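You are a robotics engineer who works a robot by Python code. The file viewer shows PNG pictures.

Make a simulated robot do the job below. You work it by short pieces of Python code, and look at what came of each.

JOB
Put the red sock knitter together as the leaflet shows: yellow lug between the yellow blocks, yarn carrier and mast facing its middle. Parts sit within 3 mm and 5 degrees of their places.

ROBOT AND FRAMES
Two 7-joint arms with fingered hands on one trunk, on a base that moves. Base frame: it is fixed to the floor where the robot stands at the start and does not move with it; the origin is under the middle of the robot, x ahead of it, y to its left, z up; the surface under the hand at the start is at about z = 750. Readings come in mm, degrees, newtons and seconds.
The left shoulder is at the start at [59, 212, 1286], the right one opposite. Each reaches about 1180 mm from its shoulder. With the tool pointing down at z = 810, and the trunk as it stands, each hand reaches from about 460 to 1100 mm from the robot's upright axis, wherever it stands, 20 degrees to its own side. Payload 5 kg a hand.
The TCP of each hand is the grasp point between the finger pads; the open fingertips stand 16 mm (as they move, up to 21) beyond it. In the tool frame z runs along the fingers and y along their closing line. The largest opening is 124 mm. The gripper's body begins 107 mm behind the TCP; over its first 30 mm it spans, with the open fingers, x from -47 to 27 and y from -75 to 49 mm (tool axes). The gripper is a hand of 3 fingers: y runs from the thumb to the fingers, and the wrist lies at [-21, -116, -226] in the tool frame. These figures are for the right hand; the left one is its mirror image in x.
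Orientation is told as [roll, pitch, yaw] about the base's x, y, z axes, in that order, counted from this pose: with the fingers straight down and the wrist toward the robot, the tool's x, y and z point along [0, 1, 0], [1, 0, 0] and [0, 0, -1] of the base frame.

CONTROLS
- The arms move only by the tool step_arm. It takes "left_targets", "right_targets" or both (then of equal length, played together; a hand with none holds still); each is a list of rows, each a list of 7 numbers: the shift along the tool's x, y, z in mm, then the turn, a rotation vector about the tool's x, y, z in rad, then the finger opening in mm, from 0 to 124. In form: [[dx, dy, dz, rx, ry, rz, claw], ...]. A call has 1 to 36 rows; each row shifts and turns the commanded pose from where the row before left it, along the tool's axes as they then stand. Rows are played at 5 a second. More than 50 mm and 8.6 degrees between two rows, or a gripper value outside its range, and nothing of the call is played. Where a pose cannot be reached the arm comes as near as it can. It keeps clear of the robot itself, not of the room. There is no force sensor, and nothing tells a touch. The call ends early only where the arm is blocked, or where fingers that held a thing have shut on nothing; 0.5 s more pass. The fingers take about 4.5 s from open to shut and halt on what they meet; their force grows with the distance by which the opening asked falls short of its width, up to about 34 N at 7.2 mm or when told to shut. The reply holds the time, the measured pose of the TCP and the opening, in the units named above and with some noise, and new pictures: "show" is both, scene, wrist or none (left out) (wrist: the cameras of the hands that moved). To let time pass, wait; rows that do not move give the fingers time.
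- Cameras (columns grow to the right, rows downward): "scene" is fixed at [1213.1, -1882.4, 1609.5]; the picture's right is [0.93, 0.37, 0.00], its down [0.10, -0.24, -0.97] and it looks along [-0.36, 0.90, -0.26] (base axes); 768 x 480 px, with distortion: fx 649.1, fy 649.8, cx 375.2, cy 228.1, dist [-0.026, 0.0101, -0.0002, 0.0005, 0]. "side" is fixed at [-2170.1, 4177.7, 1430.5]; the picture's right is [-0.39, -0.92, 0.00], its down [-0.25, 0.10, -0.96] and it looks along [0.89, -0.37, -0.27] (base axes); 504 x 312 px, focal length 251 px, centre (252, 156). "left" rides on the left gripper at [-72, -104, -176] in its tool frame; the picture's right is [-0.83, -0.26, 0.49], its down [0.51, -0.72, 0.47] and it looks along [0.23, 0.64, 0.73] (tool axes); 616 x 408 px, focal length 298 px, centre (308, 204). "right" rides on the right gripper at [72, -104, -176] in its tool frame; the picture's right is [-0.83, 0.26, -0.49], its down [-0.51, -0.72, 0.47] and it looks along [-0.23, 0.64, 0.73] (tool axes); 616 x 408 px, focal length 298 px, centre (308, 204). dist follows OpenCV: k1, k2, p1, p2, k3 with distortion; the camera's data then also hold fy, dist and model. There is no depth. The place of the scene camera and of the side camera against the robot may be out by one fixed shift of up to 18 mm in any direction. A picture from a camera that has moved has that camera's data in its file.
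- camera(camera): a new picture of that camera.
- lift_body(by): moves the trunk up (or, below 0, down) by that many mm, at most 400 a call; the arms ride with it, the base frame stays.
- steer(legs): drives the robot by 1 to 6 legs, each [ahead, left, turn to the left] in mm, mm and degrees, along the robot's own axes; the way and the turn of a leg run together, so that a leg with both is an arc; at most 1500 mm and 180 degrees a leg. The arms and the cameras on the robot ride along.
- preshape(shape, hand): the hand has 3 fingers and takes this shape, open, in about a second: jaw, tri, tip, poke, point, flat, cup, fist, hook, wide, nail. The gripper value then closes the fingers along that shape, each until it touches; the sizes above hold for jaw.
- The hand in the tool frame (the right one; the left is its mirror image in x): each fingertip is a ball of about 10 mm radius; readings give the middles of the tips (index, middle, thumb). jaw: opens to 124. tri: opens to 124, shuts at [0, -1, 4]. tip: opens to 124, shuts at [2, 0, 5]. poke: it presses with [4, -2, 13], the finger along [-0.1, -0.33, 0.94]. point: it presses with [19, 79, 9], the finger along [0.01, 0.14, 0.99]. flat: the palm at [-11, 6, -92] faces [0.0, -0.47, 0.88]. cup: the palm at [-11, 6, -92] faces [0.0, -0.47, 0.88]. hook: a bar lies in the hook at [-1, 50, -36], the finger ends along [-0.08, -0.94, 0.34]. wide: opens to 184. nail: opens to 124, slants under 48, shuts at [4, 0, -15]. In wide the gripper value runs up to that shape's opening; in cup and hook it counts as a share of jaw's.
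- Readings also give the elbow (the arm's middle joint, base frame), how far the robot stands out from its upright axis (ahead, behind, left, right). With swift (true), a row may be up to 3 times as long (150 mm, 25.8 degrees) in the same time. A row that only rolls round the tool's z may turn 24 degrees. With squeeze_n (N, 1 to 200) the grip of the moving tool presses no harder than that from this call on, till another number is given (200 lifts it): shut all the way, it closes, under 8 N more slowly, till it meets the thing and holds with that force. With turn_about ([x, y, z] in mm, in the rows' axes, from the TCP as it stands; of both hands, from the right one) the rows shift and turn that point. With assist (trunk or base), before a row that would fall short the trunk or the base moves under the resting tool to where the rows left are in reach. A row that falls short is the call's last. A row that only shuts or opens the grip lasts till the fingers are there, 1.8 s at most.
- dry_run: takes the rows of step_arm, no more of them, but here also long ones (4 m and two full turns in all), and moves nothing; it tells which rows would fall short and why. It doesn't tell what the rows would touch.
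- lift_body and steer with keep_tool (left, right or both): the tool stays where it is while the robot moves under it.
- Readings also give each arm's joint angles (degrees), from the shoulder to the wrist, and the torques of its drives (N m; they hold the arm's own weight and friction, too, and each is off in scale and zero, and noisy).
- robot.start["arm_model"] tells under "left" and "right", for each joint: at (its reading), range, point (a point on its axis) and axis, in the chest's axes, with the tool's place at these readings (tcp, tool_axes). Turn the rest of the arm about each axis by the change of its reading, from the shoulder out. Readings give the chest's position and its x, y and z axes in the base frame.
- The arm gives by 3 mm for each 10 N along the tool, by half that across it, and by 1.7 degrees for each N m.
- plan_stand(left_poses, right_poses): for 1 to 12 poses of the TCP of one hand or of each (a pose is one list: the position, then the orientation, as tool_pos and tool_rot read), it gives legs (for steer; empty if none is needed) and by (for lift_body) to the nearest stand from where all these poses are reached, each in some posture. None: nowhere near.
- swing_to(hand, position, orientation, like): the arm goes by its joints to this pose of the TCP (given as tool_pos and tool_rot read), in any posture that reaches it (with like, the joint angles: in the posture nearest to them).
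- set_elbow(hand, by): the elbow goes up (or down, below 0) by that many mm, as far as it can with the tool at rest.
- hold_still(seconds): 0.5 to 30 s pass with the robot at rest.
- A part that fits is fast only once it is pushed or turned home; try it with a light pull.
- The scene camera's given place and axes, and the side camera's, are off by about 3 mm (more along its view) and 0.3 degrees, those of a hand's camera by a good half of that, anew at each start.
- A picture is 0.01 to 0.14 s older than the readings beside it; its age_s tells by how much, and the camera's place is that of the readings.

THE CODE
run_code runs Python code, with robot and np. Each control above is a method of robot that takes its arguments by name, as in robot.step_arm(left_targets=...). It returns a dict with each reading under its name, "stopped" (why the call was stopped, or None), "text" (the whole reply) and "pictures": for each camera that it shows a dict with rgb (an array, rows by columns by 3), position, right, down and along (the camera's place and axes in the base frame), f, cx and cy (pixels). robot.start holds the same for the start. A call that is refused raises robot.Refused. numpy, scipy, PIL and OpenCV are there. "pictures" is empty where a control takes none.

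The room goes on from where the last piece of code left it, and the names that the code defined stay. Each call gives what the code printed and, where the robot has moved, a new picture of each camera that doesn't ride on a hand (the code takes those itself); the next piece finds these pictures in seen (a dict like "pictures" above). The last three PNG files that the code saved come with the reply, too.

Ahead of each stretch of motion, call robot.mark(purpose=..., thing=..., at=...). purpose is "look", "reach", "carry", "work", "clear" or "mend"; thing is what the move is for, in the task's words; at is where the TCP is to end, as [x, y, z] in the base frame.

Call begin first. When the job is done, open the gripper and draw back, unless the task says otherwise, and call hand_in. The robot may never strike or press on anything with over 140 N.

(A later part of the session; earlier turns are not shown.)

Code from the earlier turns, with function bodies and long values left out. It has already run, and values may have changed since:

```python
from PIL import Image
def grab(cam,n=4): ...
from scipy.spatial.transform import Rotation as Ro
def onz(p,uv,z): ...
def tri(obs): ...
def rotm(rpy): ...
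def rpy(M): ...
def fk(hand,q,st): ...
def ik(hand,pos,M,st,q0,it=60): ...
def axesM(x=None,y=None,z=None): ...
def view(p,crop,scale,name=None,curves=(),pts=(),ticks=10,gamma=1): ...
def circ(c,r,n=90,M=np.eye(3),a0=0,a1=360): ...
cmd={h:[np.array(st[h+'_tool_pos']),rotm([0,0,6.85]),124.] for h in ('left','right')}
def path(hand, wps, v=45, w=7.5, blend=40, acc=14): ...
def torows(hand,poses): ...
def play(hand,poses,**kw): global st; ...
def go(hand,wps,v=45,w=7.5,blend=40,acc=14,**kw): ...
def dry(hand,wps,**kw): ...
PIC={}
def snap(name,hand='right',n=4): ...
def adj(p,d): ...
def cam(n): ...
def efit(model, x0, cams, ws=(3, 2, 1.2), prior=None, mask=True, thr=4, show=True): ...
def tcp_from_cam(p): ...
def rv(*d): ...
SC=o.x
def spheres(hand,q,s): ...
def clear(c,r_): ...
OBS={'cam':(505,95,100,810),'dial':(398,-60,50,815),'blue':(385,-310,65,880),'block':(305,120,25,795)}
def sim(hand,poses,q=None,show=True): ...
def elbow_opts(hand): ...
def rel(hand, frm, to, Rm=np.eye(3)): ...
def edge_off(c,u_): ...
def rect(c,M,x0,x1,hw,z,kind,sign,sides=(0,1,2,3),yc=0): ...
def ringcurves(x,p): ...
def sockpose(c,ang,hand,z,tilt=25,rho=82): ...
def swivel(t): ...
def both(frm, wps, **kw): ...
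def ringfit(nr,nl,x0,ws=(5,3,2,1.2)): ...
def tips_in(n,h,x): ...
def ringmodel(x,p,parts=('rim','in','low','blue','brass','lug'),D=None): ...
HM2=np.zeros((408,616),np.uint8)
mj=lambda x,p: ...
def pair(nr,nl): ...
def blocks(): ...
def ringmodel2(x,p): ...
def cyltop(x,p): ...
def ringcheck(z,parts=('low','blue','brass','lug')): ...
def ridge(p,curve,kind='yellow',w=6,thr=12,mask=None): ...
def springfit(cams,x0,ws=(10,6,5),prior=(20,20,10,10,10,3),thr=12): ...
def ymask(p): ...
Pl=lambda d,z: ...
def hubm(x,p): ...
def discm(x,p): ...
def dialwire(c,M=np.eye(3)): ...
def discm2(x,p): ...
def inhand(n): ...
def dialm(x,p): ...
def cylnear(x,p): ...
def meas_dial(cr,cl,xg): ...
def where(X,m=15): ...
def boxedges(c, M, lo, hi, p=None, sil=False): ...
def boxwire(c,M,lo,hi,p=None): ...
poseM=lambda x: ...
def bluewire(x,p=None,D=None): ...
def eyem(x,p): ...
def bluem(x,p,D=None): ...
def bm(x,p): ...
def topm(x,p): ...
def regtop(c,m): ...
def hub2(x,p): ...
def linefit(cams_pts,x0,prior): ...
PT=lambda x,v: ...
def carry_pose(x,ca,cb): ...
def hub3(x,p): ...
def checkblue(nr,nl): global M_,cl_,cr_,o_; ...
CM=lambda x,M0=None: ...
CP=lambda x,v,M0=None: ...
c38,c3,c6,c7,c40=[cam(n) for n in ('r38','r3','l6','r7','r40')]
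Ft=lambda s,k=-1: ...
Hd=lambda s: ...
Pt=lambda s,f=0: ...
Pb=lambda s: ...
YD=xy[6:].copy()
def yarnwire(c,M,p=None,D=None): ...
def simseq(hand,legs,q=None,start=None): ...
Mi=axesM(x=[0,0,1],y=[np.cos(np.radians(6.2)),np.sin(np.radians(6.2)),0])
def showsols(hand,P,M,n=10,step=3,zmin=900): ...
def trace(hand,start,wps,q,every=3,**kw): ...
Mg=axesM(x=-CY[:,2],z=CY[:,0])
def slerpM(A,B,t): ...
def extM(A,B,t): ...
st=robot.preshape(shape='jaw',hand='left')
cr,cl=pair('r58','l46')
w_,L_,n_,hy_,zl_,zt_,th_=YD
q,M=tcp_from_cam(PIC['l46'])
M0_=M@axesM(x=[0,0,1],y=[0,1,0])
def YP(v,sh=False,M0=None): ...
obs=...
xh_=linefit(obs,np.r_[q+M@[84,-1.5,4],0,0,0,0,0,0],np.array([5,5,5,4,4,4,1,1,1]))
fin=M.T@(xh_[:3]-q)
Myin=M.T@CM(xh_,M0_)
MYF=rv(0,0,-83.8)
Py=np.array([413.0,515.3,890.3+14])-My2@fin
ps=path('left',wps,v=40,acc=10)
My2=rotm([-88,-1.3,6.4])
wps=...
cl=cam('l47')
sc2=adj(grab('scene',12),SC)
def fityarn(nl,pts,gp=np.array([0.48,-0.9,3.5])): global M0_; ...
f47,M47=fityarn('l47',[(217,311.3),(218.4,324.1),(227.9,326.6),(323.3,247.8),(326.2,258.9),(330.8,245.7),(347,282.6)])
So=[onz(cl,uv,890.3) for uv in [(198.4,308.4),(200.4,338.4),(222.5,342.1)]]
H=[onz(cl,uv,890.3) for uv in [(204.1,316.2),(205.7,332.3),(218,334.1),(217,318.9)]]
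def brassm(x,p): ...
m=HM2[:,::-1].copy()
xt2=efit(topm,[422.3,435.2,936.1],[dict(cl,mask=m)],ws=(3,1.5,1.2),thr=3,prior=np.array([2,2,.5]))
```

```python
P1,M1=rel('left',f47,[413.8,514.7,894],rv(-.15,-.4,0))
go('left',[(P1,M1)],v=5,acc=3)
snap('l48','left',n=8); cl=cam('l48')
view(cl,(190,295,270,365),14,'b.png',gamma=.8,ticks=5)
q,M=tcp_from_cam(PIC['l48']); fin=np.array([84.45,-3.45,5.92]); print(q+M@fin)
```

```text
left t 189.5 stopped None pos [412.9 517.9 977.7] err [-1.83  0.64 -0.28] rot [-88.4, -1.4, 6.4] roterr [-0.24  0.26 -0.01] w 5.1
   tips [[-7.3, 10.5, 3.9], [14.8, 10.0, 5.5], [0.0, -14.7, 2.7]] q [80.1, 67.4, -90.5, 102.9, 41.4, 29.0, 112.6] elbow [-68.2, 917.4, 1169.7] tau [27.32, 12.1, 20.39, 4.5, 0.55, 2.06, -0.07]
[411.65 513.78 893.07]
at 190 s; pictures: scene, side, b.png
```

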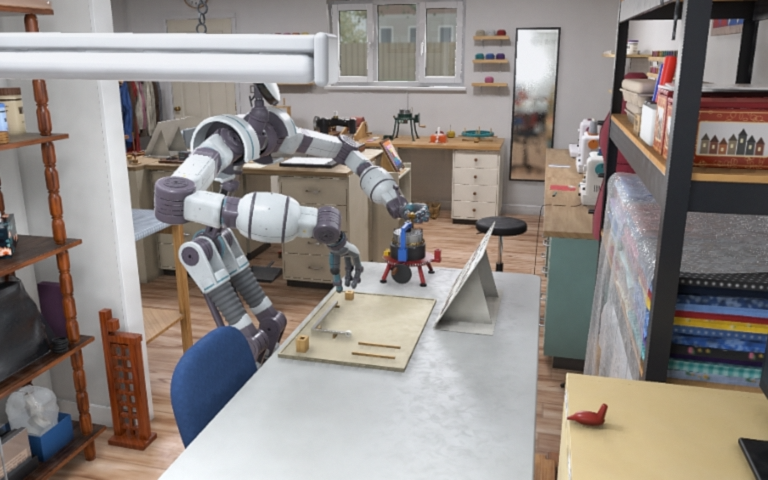

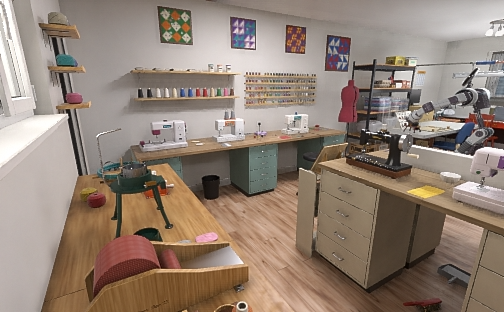

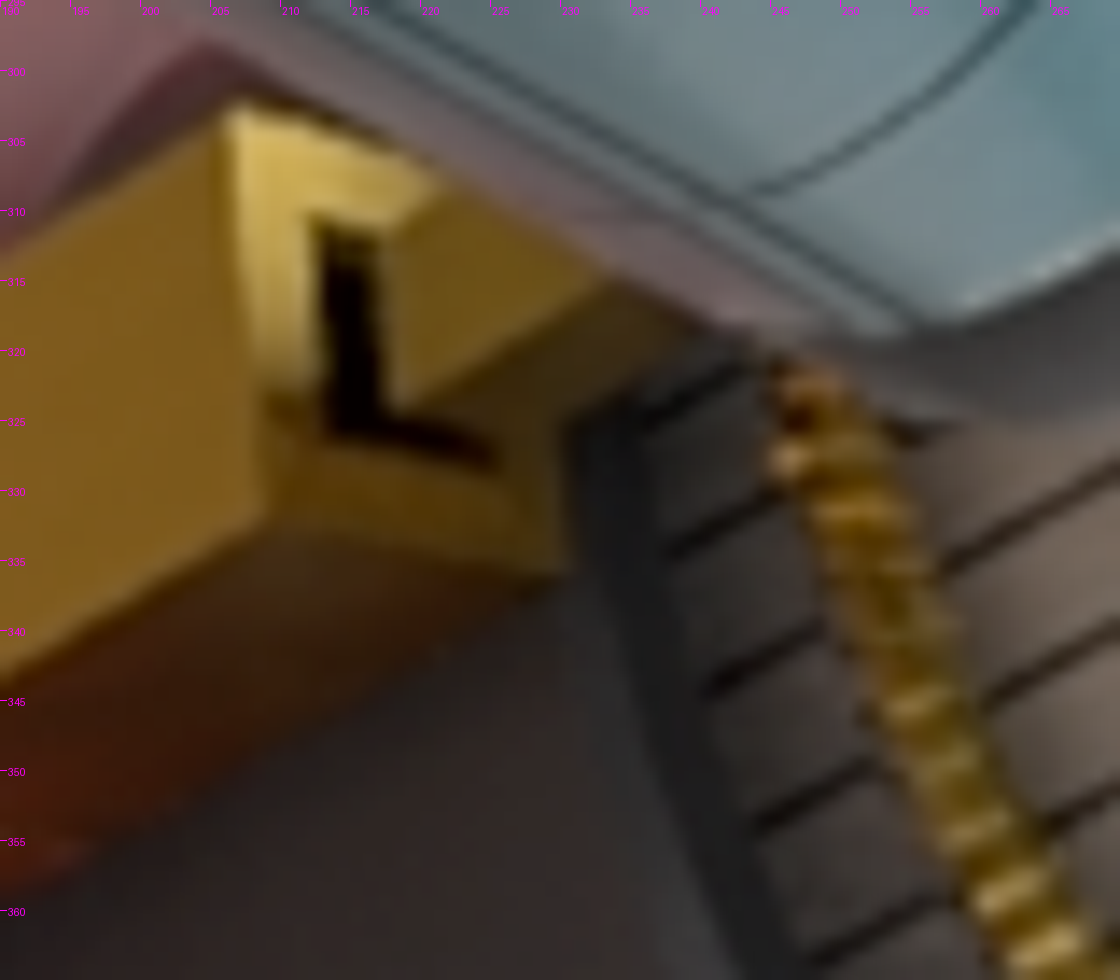

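```python
for z in (889.5,890.3,891):
    So=[onz(cl,uv,z) for uv in [(206,302.1),(208.6,332.1),(230.8,336.2)]]; print(z,(So[0]+So[2])/2-(q+M@fin),np.linalg.norm(So[0]-So[1]),np.linalg.norm(So[2]-So[1]))
f48=q+M@fin; Mc=M@(rotm(PIC['l47']['st']['left_tool_rot']).T@M47)
view(cl,(190,295,270,365),14,'b.png',gamma=.8,ticks=5,curves=yarnwire(f48,Mc,cl)[:9]+[np.array([f48*[1,1,0]+[0,0,890.3]+Mc@[a*4.7,b*4.7,0] for a,b in [(1,1),(1,-1),(-1,-1),(-1,1),(1,1)]])])
```

```text
889.5 [ 1.58  0.51 -3.57] 23.701692445669053 23.16786719075292
890.3 [ 0.95  1.32 -2.77] 23.58377032135685 23.052600986823382
891 [ 0.41  2.03 -2.07] 23.480588462583583 22.951743058385016
at 190 s; pictures: b.png
```

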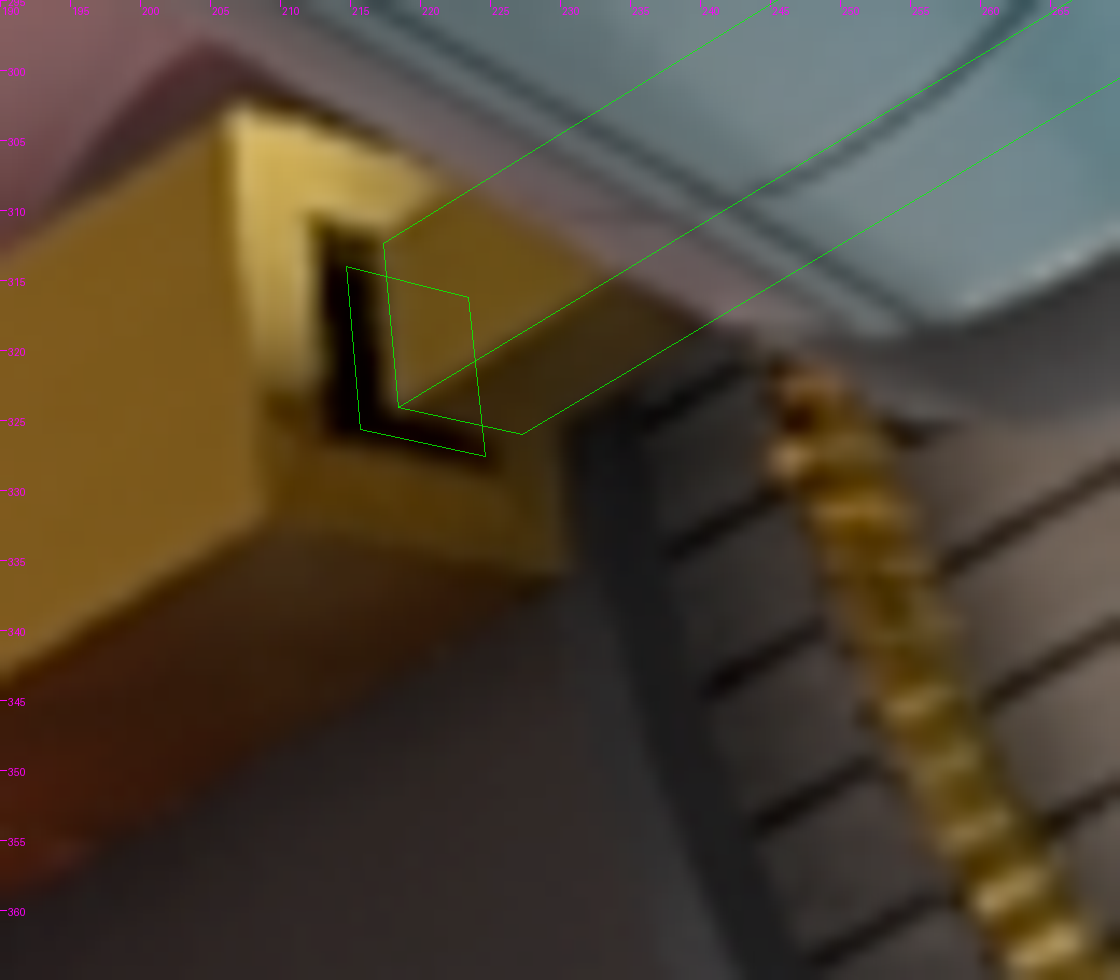

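```python
p0=cmd['left'][0].copy()
go('left',[(p0+[1.3,0.6,-1.5],),(p0+[1.3,0.6,-10],)],v=3.5,acc=2,blend=1)
snap('l49','left',n=8); cl=cam('l49')
view(cl,(190,230,360,365),7,'b.png',gamma=.8,ticks=5)
q,M=tcp_from_cam(PIC['l49']); print(q+M@fin)
```

```text
left t 190.8 stopped None pos [413.7 519.  968.4] err [-2.33  1.14  0.42] rot [-88.4, -1.4, 6.4] roterr [-0.24  0.26 -0.01] w 4.8
   tips [[-8.2, 11.0, 4.2], [14.8, 10.0, 5.5], [0.0, -14.7, 2.7]] q [79.3, 66.9, -90.5, 101.9, 41.4, 29.8, 112.3] elbow [-69.2, 912.5, 1161.6] tau [27.29, 11.59, 19.37, 3.79, 0.4, 2.21, -0.07]
[413.49 513.72 883.38]
at 191 s; pictures: scene, side, b.png
```

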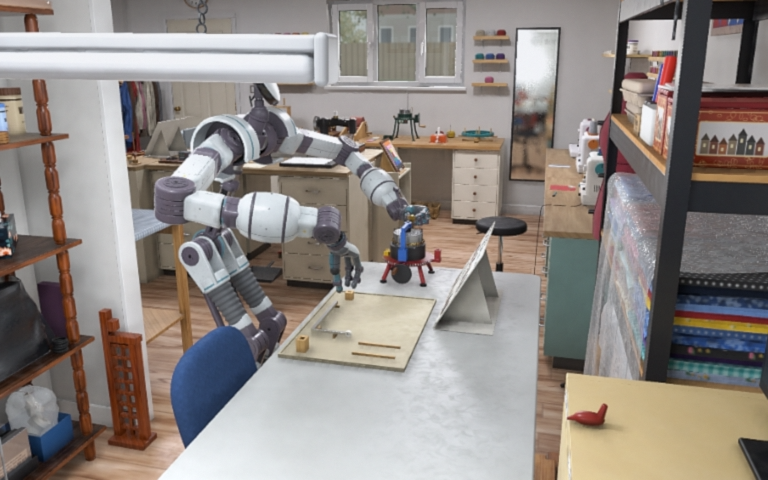

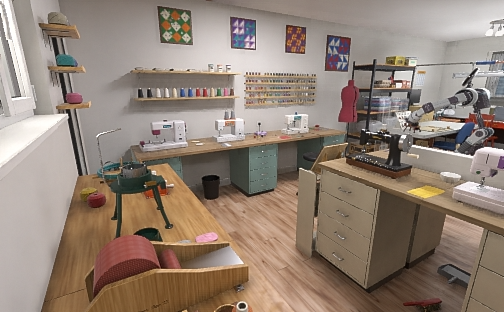

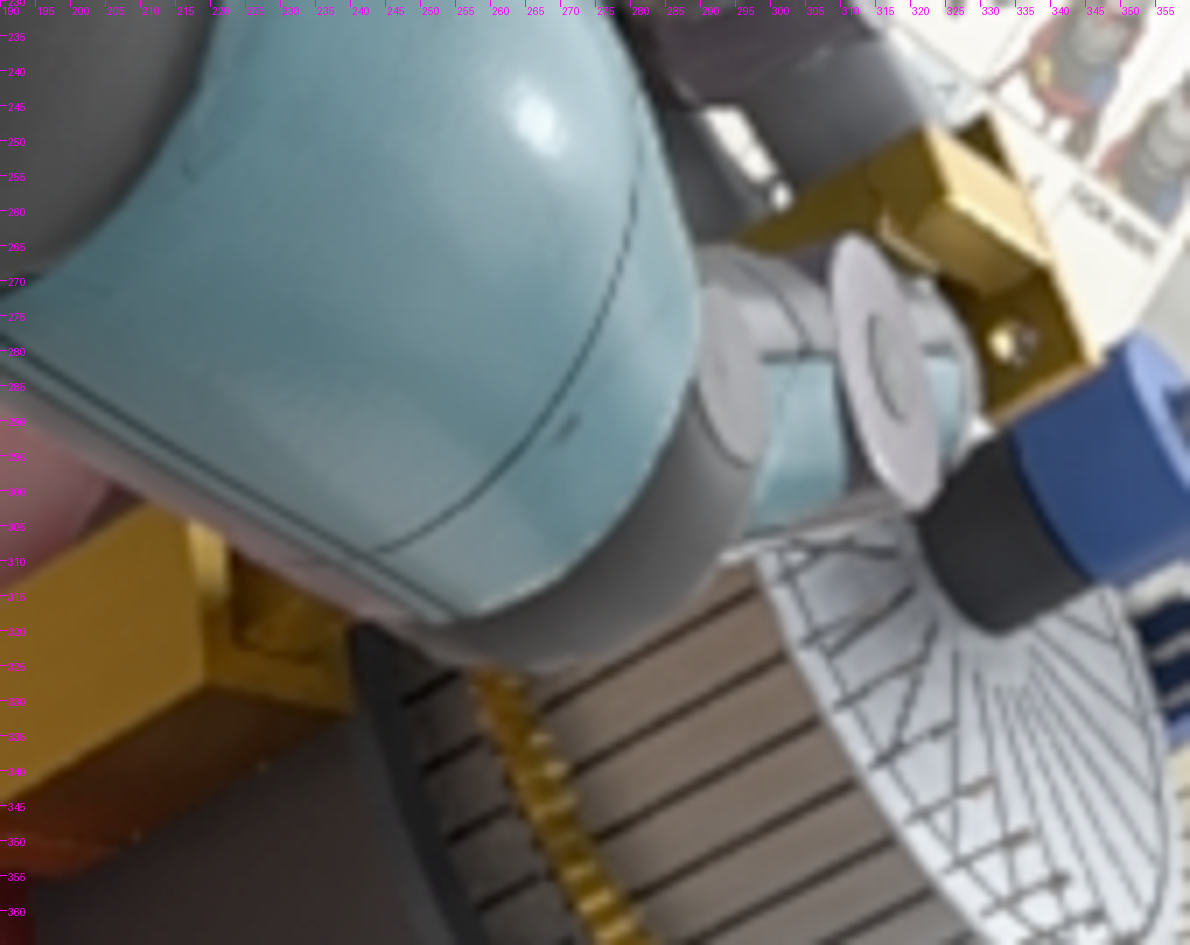

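```python
p0=cmd['left'][0].copy()
go('left',[(p0+[0.3,0,-24],)],v=6,acc=3)
snap('l50','left',n=6); cl=cam('l50')
view(cl,(190,220,400,365),5.5,'b.png',gamma=.8)
q,M=tcp_from_cam(PIC['l50']); print(q+M@fin)
```

```text
left t 192.4 stopped None pos [415.7 517.5 944.2] err [-0.63 -0.36  0.22] rot [-88.4, -1.4, 6.4] roterr [-0.24  0.26 -0.01] w 4.8
   tips [[-7.6, 11.5, 4.0], [14.8, 10.0, 5.5], [0.0, -14.7, 2.7]] q [77.4, 65.3, -90.4, 99.6, 41.3, 31.3, 111.1] elbow [-61.5, 907.0, 1148.4] tau [27.61, 12.57, 19.68, 4.44, 0.51, 2.19, 0.02]
[413.4  514.42 859.2 ]
at 192 s; pictures: scene, side, b.png
```

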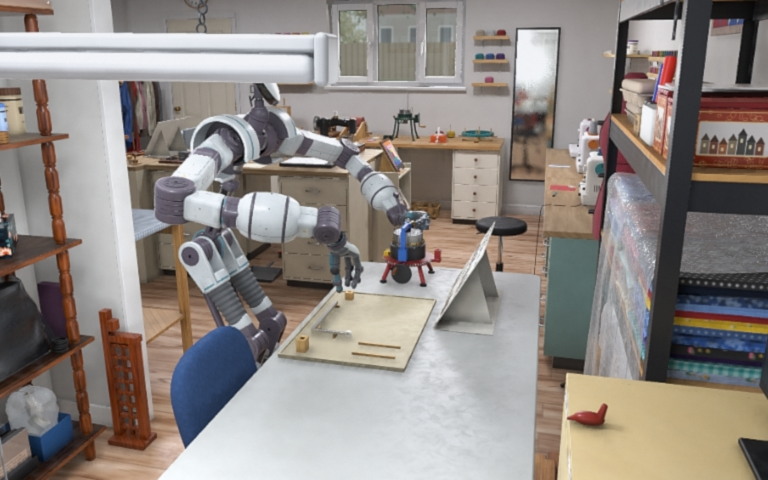

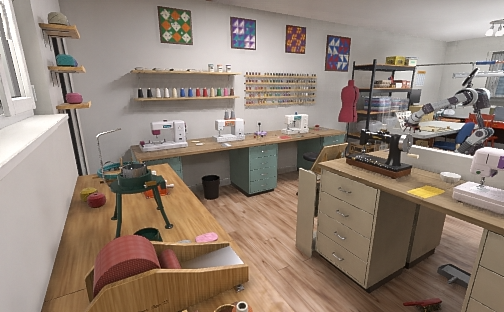

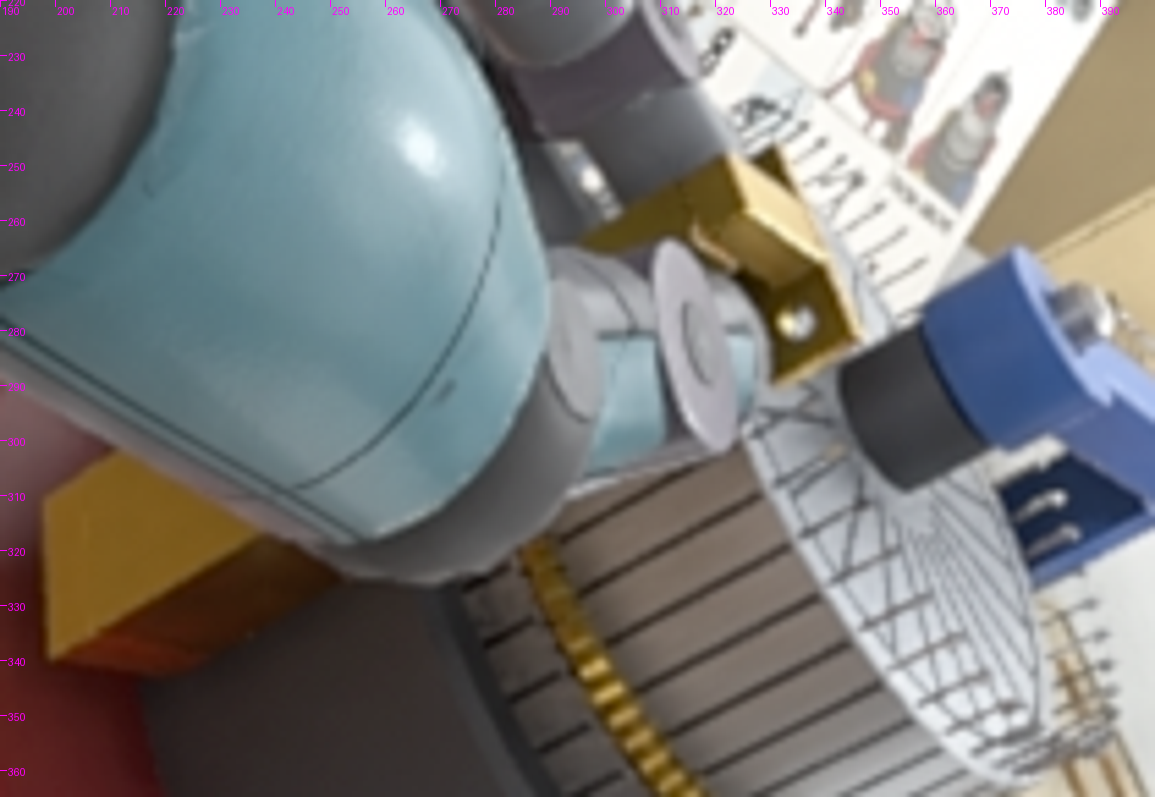

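```python
robot.mark(purpose='work',thing='yarn carrier',at=[415,518,939])
p0=cmd['left'][0].copy()
go('left',[(p0+[0,0,-5.5],)],v=2.5,acc=2)
snap('l51','left',n=6); cl=cam('l51')
view(cl,(190,220,400,365),5.5,'b.png',gamma=.8)
q,M=tcp_from_cam(PIC['l51']); print(q+M@fin)
```

```text
left t 193.3 stopped None pos [414.9 517.8 938.3] err [-1.43 -0.06 -0.18] rot [-88.4, -1.4, 6.4] roterr [-0.24  0.26 -0.01] w 4.8
   tips [[-7.6, 11.5, 4.0], [14.8, 10.0, 5.5], [0.0, -14.7, 2.7]] q [77.0, 65.0, -90.4, 99.1, 41.3, 31.7, 110.8] elbow [-62.0, 907.2, 1150.5] tau [27.65, 12.84, 19.52, 4.57, 0.55, 2.29, 0.01]
[413.99 512.38 854.56]
at 193 s; pictures: scene, side, b.png
```

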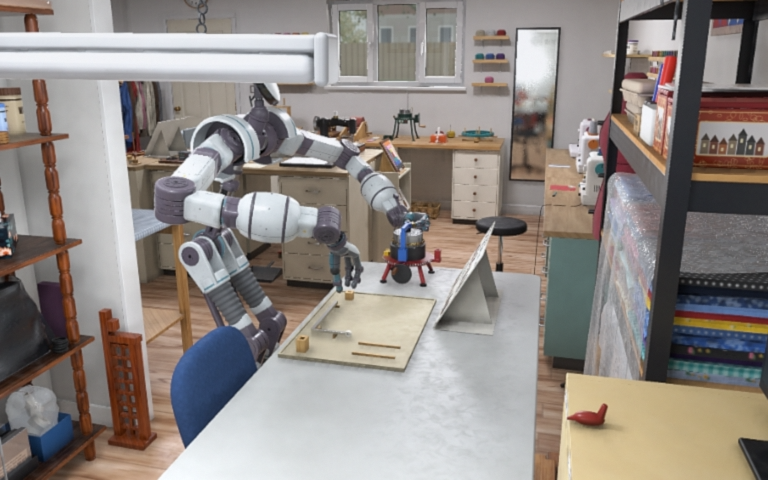

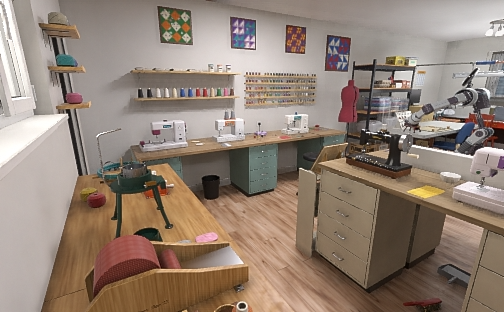

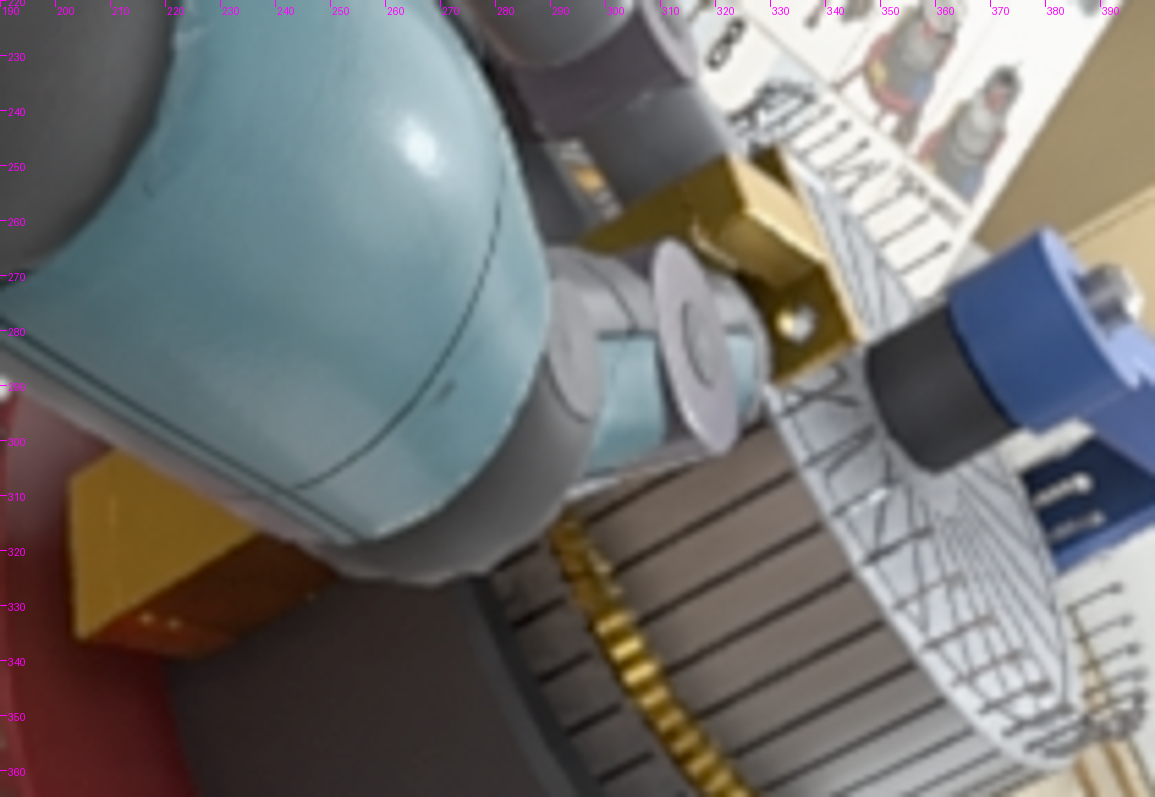

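```python
p0=cmd['left'][0].copy()
go('left',[(p0+[0,0,-6],)],v=2.5,acc=2)
snap('l52','left',n=6); cl=cam('l52')
view(cl,(190,220,420,365),5,'b.png',gamma=.8)
q,M=tcp_from_cam(PIC['l52']); print(q+M@fin)
```

```text
left t 194.2 stopped None pos [414.1 515.3 936.3] err [-2.23 -2.56  3.82] rot [-88.6, -1.7, 6.3] roterr [-0.4  -0.06 -0.12] w 5.0
   tips [[-7.6, 11.5, 4.0], [14.8, 10.0, 5.5], [-1.3, -13.3, 2.0]] q [76.6, 64.7, -90.2, 98.7, 41.3, 32.1, 110.6] elbow [-61.0, 905.7, 1145.6] tau [20.84, 12.85, 13.17, 1.95, -0.42, -0.4, -0.46]
[413.68 513.05 851.98]
at 194 s; pictures: scene, side, b.png
```

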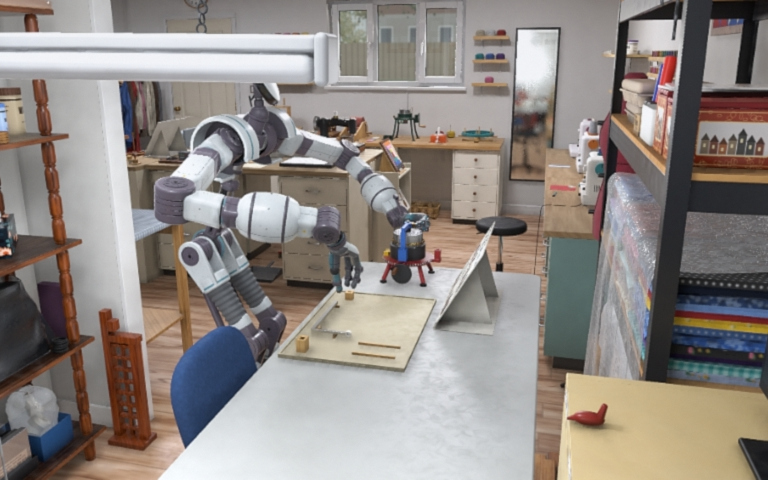

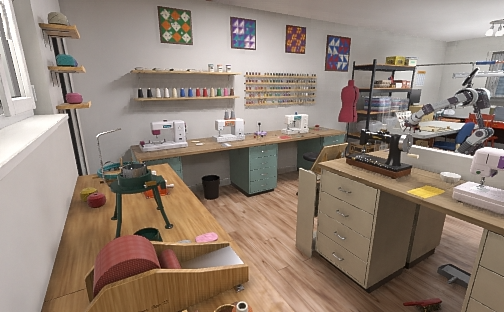

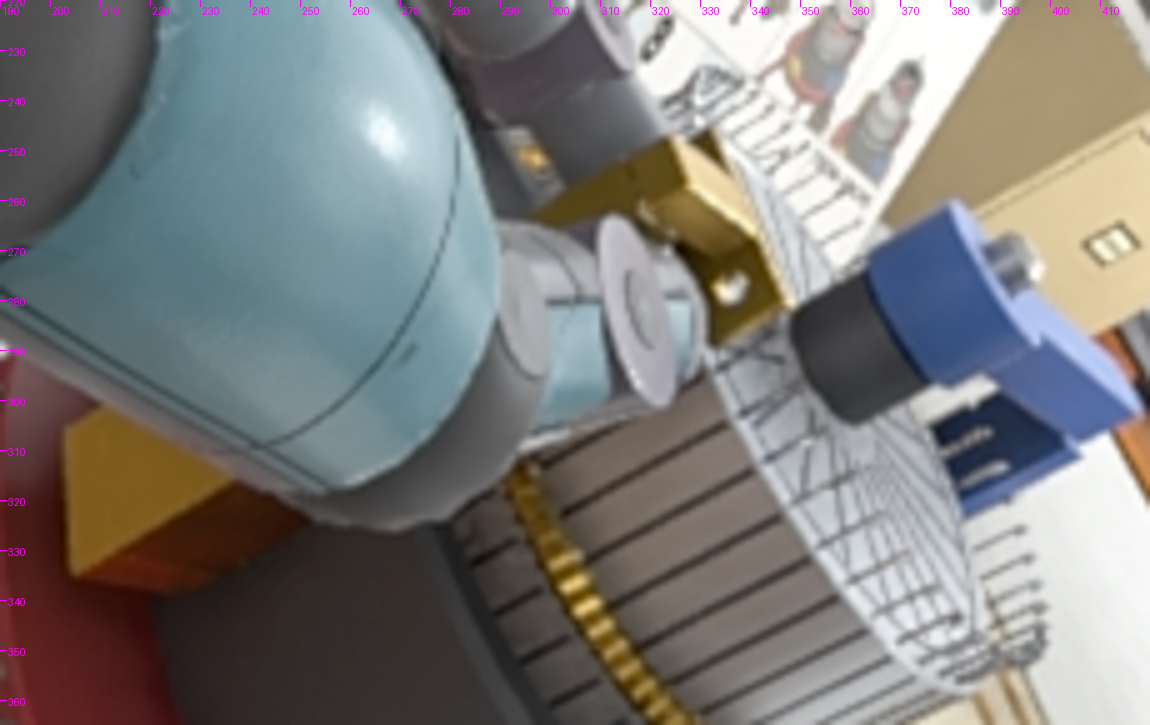

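```python
p0,M0,_=cmd['left']
Po=np.array([425,600,950.]); Mo=rotm([-58,0,0])
wps=[(p0+[-3,35,5],None,30),(Po,Mo,30)]
trace('left',cmd['left'],wps,st['left_joint angles'],every=2,v=25,acc=8)
robot.mark(purpose='clear',thing='yarn carrier',at=Po.tolist())
play('left',[(p0+[0,0,3.5],M0,0),(p0+[0,0,3.5],M0,26)])
go('left',wps,v=25,acc=8,blend=15)
snap('l53','left',n=8); cl=cam('l53')
view(cl,(280,160,560,408),4.2,'b.png',curves=yarnwire(np.array([413.6,514.6,853.5]),MYF,cl))
sc2=adj(grab('scene',12),SC); view(sc2,(365,185,450,270),11,'c.png')
```

```text
0 [ 77.  65. -91.  98.  40.  33. 112.] [ -61.  907. 1149.] 0.0
2 [ 82.  67. -94.  97.  34.  32. 117.] [ -68.  916. 1172.] 0.0
4 [  94.   70. -103.   98.   18.   26.  129.] [ -68.  924. 1216.] 0.0
6 [ 109.   70. -116.   99.    2.   23.  142.] [ -60.  927. 1257.] 0.0
7 [ 112.   70. -118.   99.   -2.   22.  144.] [ -58.  926. 1266.] 0.0
rows 8 min margin 28 max step 10
left t 195.8 stopped None pos [413.9 517.  936.3] err [-2.43 -0.86  0.32] rot [-88.2, -1.5, 6.4] roterr [-0.03  0.18 -0.01] w 25.2
   tips [[-8.0, 22.1, 5.4], [14.6, 22.3, 4.7], [-0.4, -24.1, 4.0]] q [76.8, 64.9, -90.3, 99.0, 41.1, 31.6, 110.7] elbow [-62.0, 906.6, 1148.2] tau [27.13, 12.17, 18.49, 4.6, 0.37, 2.05, -0.04]
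left t 198.0 stopped None pos [422.5 598.8 948.7] err [-2.5 -1.2 -1.3] rot [-58.1, -0.1, 0.2] roterr [-0.1 -0.1  0.2] w 29.5
   tips [[-9.3, 24.4, 5.7], [14.6, 25.2, 4.6], [-0.1, -25.8, 4.4]] q [111.1, 70.1, -117.3, 99.7, -2.5, 21.7, 145.0] elbow [-59.5, 929.7, 1261.3] tau [29.14, -1.78, 19.98, 0.14, 0.7, 0.73, 0.02]
at 198 s; pictures: scene, side, b.png, c.png
```

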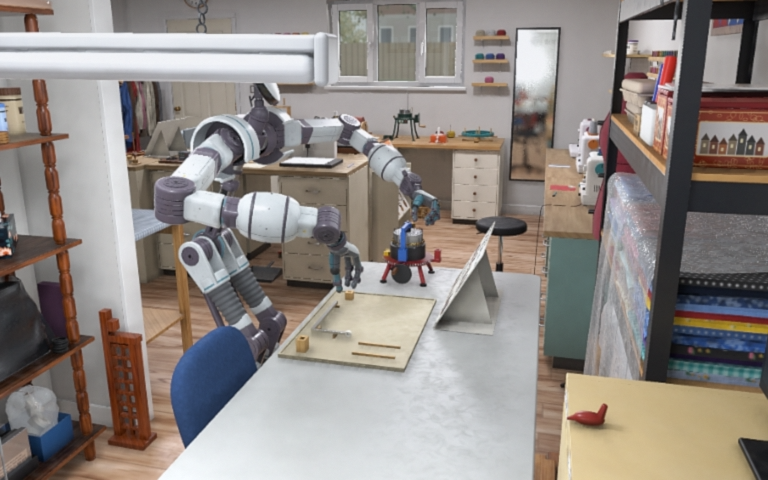

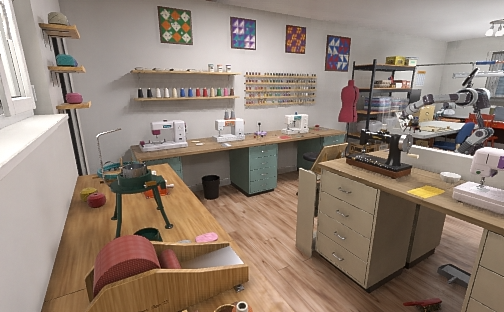

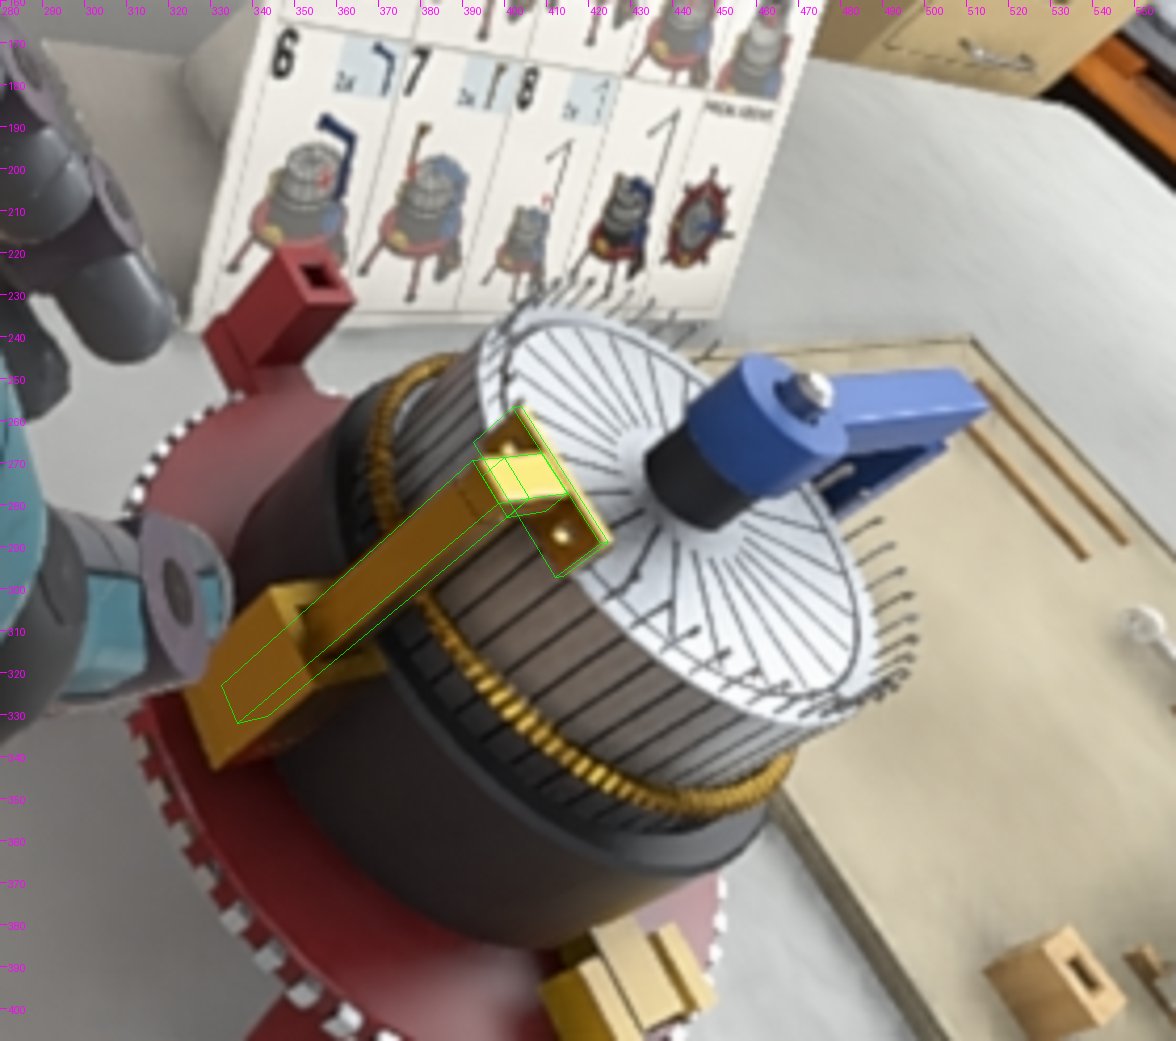

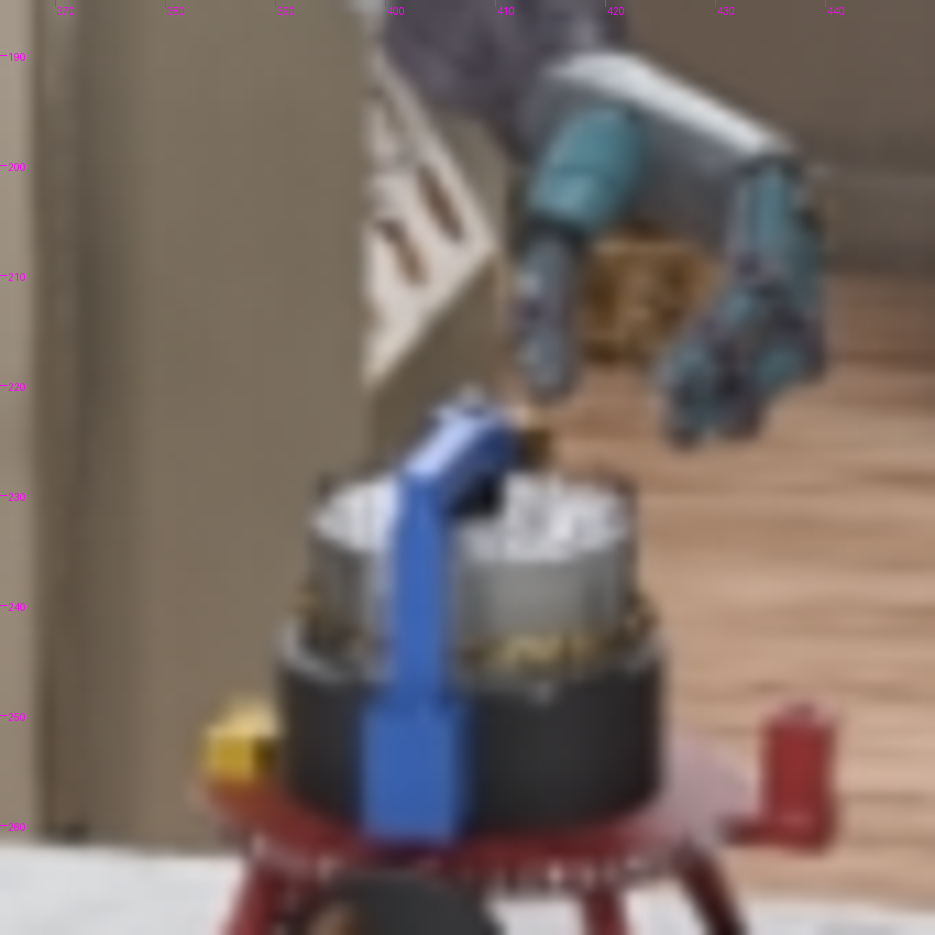

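```python
snap('r59',n=8); cr=cam('r59')
a=view(cr,(110,300,290,405),6); b=view(cr,(170,135,215,180),14); im=Image.new('RGB',(1710,630)); im.paste(a,(0,0)); im.paste(b,(1080,0)); im.save('a.png')
for n in ('r54','r55','r56','r59'):
    c=cam(n); print(n,[onz(c,uv,776) for uv in [(192.2,145.7),(200.3,148.3),(123,377.3),(137.6,378)]],onz(c,(267,378),771))
print(onz(c40,(64.7,253.3),776),onz(c40,(44.8,267),776))
a=view(cam('r49'),(225,185,270,225),14,gamma=.7,ticks=5); b=view(cam('l29'),(295,185,340,225),14,gamma=.7,ticks=5); im=Image.new('RGB',(1260,560)); im.paste(a,(0,0)); im.paste(b,(630,0)); im.save('b.png')
```

```text
r54 [array([289.45,  41.75, 776.  ]), array([299.15,  43.25, 776.  ]), array([ 321.18, -204.9 ,  776.  ]), array([ 331.55, -203.74,  776.  ])] [ 443.43 -185.78  771.  ]
r55 [array([291.14,  42.18, 776.  ]), array([300.86,  43.68, 776.  ]), array([ 322.8 , -204.97,  776.  ]), array([ 333.2 , -203.81,  776.  ])] [ 445.52 -185.85  771.  ]
r56 [array([291.1 ,  42.43, 776.  ]), array([300.82,  43.93, 776.  ]), array([ 322.77, -204.7 ,  776.  ]), array([ 333.18, -203.54,  776.  ])] [ 445.48 -185.57  771.  ]
r59 [array([291.1 ,  42.49, 776.  ]), array([300.81,  44.  , 776.  ]), array([ 322.77, -204.71,  776.  ]), array([ 333.18, -203.55,  776.  ])] [ 445.53 -185.57  771.  ]
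[300.53  42.43 776.  ] [290.62  41.33 776.  ]
at 198 s; pictures: a.png, b.png
```

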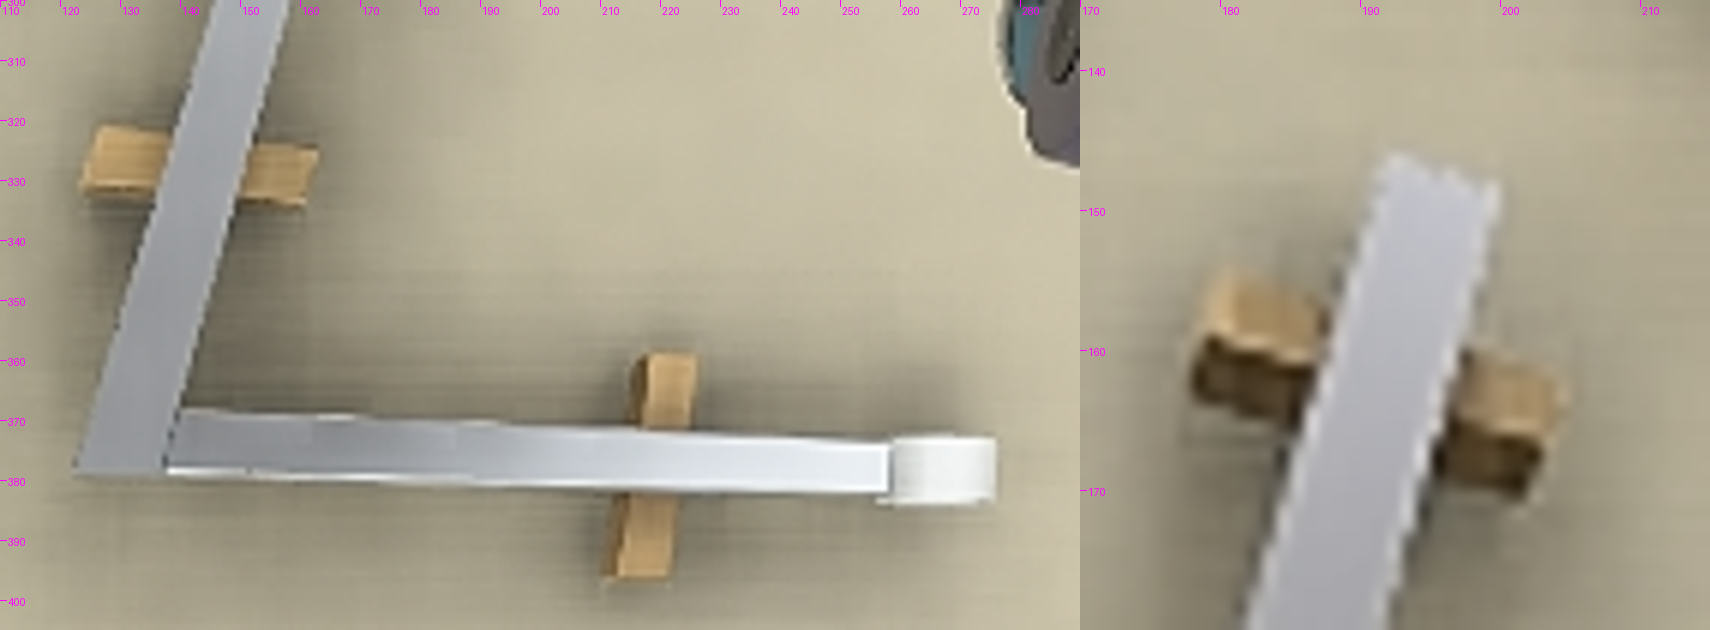

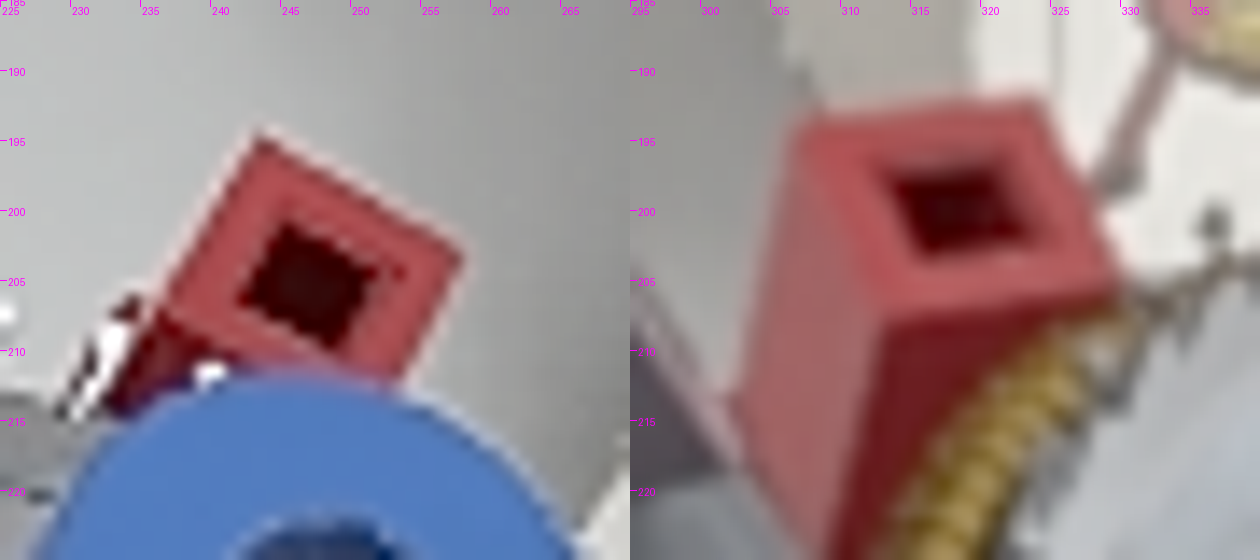

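```python
c49_=cam('r49'); c29=cam('l29')
K=[tri([(c49_,a),(c29,b)]) for a,b in [((243.6,194.3),(306.9,193.7)),((258.3,203.1),(324.3,192)),((236.3,206.8),(312.9,207.9))]]
for k in K: print(k)
print((K[1][0]+K[2][0])/2, np.degrees(np.arctan2(*(K[0][0]-K[2][0])[1::-1])))
ma=np.radians(7.35); mx=np.array([np.cos(ma),np.sin(ma),0]); mz=np.array([np.sin(ma),-np.cos(ma),0]); MF=np.array([295.7,42.5,771]); MM0=axesM(x=mx,z=mz)
def mastwire(c,M,p=None): return boxwire(c,M,[-4.85,-4.85,0],[4.85,4.85,249.3],p)+boxwire(c,M,[4.85,-3.5,242],[110,3.5,249.3],p)+[circ(c+M@[118,0,z],8,24,M) for z in (240.5,250.5)]
def mastpts(c,M): return [c+M@v for v in [[0,0,z] for z in range(0,251,25)]+[[x,0,246] for x in (30,60,90,118)]]
OBS['carrier']=(414,510,20,954)
SG=125; Mm=rotm([0,0,187.35]); Gm=MF+SG*mz+[0,0,3.7]; min_=Mm.T@(MF-Gm); Mmin=Mm.T@MM0; print(Gm,min_)
Pi=np.array([539.6,448.1,875+16])-Mi@min_; print(Pi)
qg=trace('right',cmd['right'],[(Gm+[0,0,70],Mm),(Gm,),(Gm+[0,0,80],)],st['right_joint angles'],every=0); print(qg)
for like in ([55,25,-43,95,-88,16,-143],[92,36,-99,95,-86,-22,-111]):
    qe,e,_=ik('right',Pi+[0,-40,50],Mi,st,like); print(qe)
    for t in np.linspace(0,1,11):
        q=qg+(qe-qg)*t; p,M,pts,_=fk('right',q,st); w={}
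        for X in mastpts(p+M@min_,M@Mmin):
            for k,v in clear(X,6).items(): w[k]=min(w.get(k,999),v)
        w2={}
        for n,cc,r_ in spheres('right',q,st):
            for k,v in clear(cc,r_).items(): w2[(n,k)]=min(w2.get((n,k),999),v)
        print(round(t,1),p.round(),rpy(M).round(),min(w,key=w.get),round(min(w.values())),min(w2,key=w2.get),round(min(w2.values())))
```

```text
(array([551.1 , 459.36, 872.2 ]), [[-0.02, 0.11], [-0.06, -0.11]])
(array([553.34, 436.94, 871.56]), [[-0.05, 0.22], [-0.11, -0.22]])
(array([529.13, 457.08, 871.21]), [[-0.03, 0.14], [-0.08, -0.15]])
[541.23 447.01 871.39] 5.913176683079673
[311.69 -81.47 774.7 ] [-125.     0.     3.7]
[ 540.    444.42 1016.  ]
rows 20 min margin 1 max step 6
[  68.54   62.77  -59.47  105.76   93.3  -114.19 -137.51]
[  60.08   32.81  -45.39   98.94  -97.56   15.22 -122.66]
0.0 [312. -82. 855.] [   0.    0. -173.] block 75 ('tips', 'table') 83
0.1 [410. -67. 825.] [   5.   22. -174.] table 55 ('tips', 'table') 53
0.2 [514. -49. 833.] [  10.   45. -171.] table 60 ('knuck', 'table') 56
0.3 [605. -21. 878.] [  21.   66. -158.] leaflet 86 ('knuck', 'table') 75
0.4 [669.  22. 948.] [ 84.  79. -90.] leaflet 63 ('tips', 'leaflet') 64
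0.5 [ 697.   79. 1027.] [136.  65. -31.] leaflet 73 ('knuck', 'leaflet') 64
0.6 [ 690.  149. 1096.] [139.  47. -17.] leaflet 104 ('knuck', 'leaflet') 75
0.7 [ 656.  225. 1139.] [133.  31.  -9.] leaflet 140 ('knuck', 'leaflet') 102
0.8 [ 610.  298. 1148.] [122.  17.  -3.] cyl 144 ('knuck', 'leaflet') 129
0.9 [ 567.  361. 1121.] [107.   7.   2.] cyl 85 ('collar', 'post') 142
1.0 [ 540.  404. 1066.] [90.  0.  6.] camring 50 ('thumb', 'post') 89
[  96.43   42.85  -97.32   98.94  -81.69  -17.4  -112.56]
0.0 [312. -82. 855.] [   0.    0. -173.] block 75 ('tips', 'table') 83
0.1 [394. -85. 829.] [   9.   18. -173.] table 50 ('tips', 'table') 57
0.2 [482. -82. 831.] [  19.   36. -167.] table 40 ('tips', 'table') 59
0.3 [567. -66. 862.] [  33.   53. -151.] table 63 ('knuck', 'table') 68
0.4 [637. -30. 916.] [  63.   63. -118.] leaflet 62 ('tips', 'leaflet') 82
0.5 [683.  28. 981.] [100.  61. -73.] leaflet 48 ('tips', 'leaflet') 66
0.6 [ 699.  105. 1045.] [118.  49. -45.] leaflet 58 ('knuck', 'leaflet') 65
0.7 [ 684.  192. 1093.] [121.  35. -28.] leaflet 84 ('knuck', 'leaflet') 74
0.8 [ 644.  278. 1114.] [115.  21. -16.] leaflet 115 ('knuck', 'leaflet') 96
0.9 [ 592.  352. 1104.] [105.   9.  -5.] cyl 101 ('knuck', 'leaflet') 122
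1.0 [ 540.  404. 1066.] [90.  0.  6.] camring 50 ('thumb', 'post') 89
at 198 s; pictures: none, as the robot has not moved
```

```python
RS=np.array([540.5,447.5,872]); Pi=RS+[0,0,16]-Mi@min_
seq=[(Gm+[0,0,60],Mm,30),(Gm,Mm,0),(Gm+[0,0,40],Mm,0),(np.array([420,90,960.]),rv(0,0,-10)@extM(Mm,Mi,.6),0),(Pi+[15,-110,22],Mi,0),(Pi,Mi,0),(Pi-[0,0,50],Mi,0)]
print(robot.dry_run(right_targets=torows('right',seq))['text'])
print([(round(a),b.round()) for a,b in elbow_opts('right')][::3])
```

```text
every row is in reach
right fingertips at the last pose, as now bent (base frame): [[566.0, 451.0, 972.0], [566.0, 451.0, 947.0], [511.0, 443.0, 963.0]]
[(-297, array([  39.,   31.,   19.,  100.,   69., -115.,  -65.])), (-213, array([ 34.,  50.,   5., 100.,  86., -95., -60.])), (-96, array([ 37.,  68., -14., 100., 101., -76., -61.])), (-16, array([ 53.,  77., -39., 100., 111., -64., -64.])), (24, array([ 75.,  81., -66., 100., 116., -59., -67.])), (52, array([ 99.,  81., -93., 100., 121., -56., -69.])), (80, array([ 122.,   80., -119.,  100.,  125.,  -52.,  -72.])), (122, array([ 143.,   76., -146.,  100.,  134.,  -47.,  -77.]))]
at 198 s; pictures: scene, side
```

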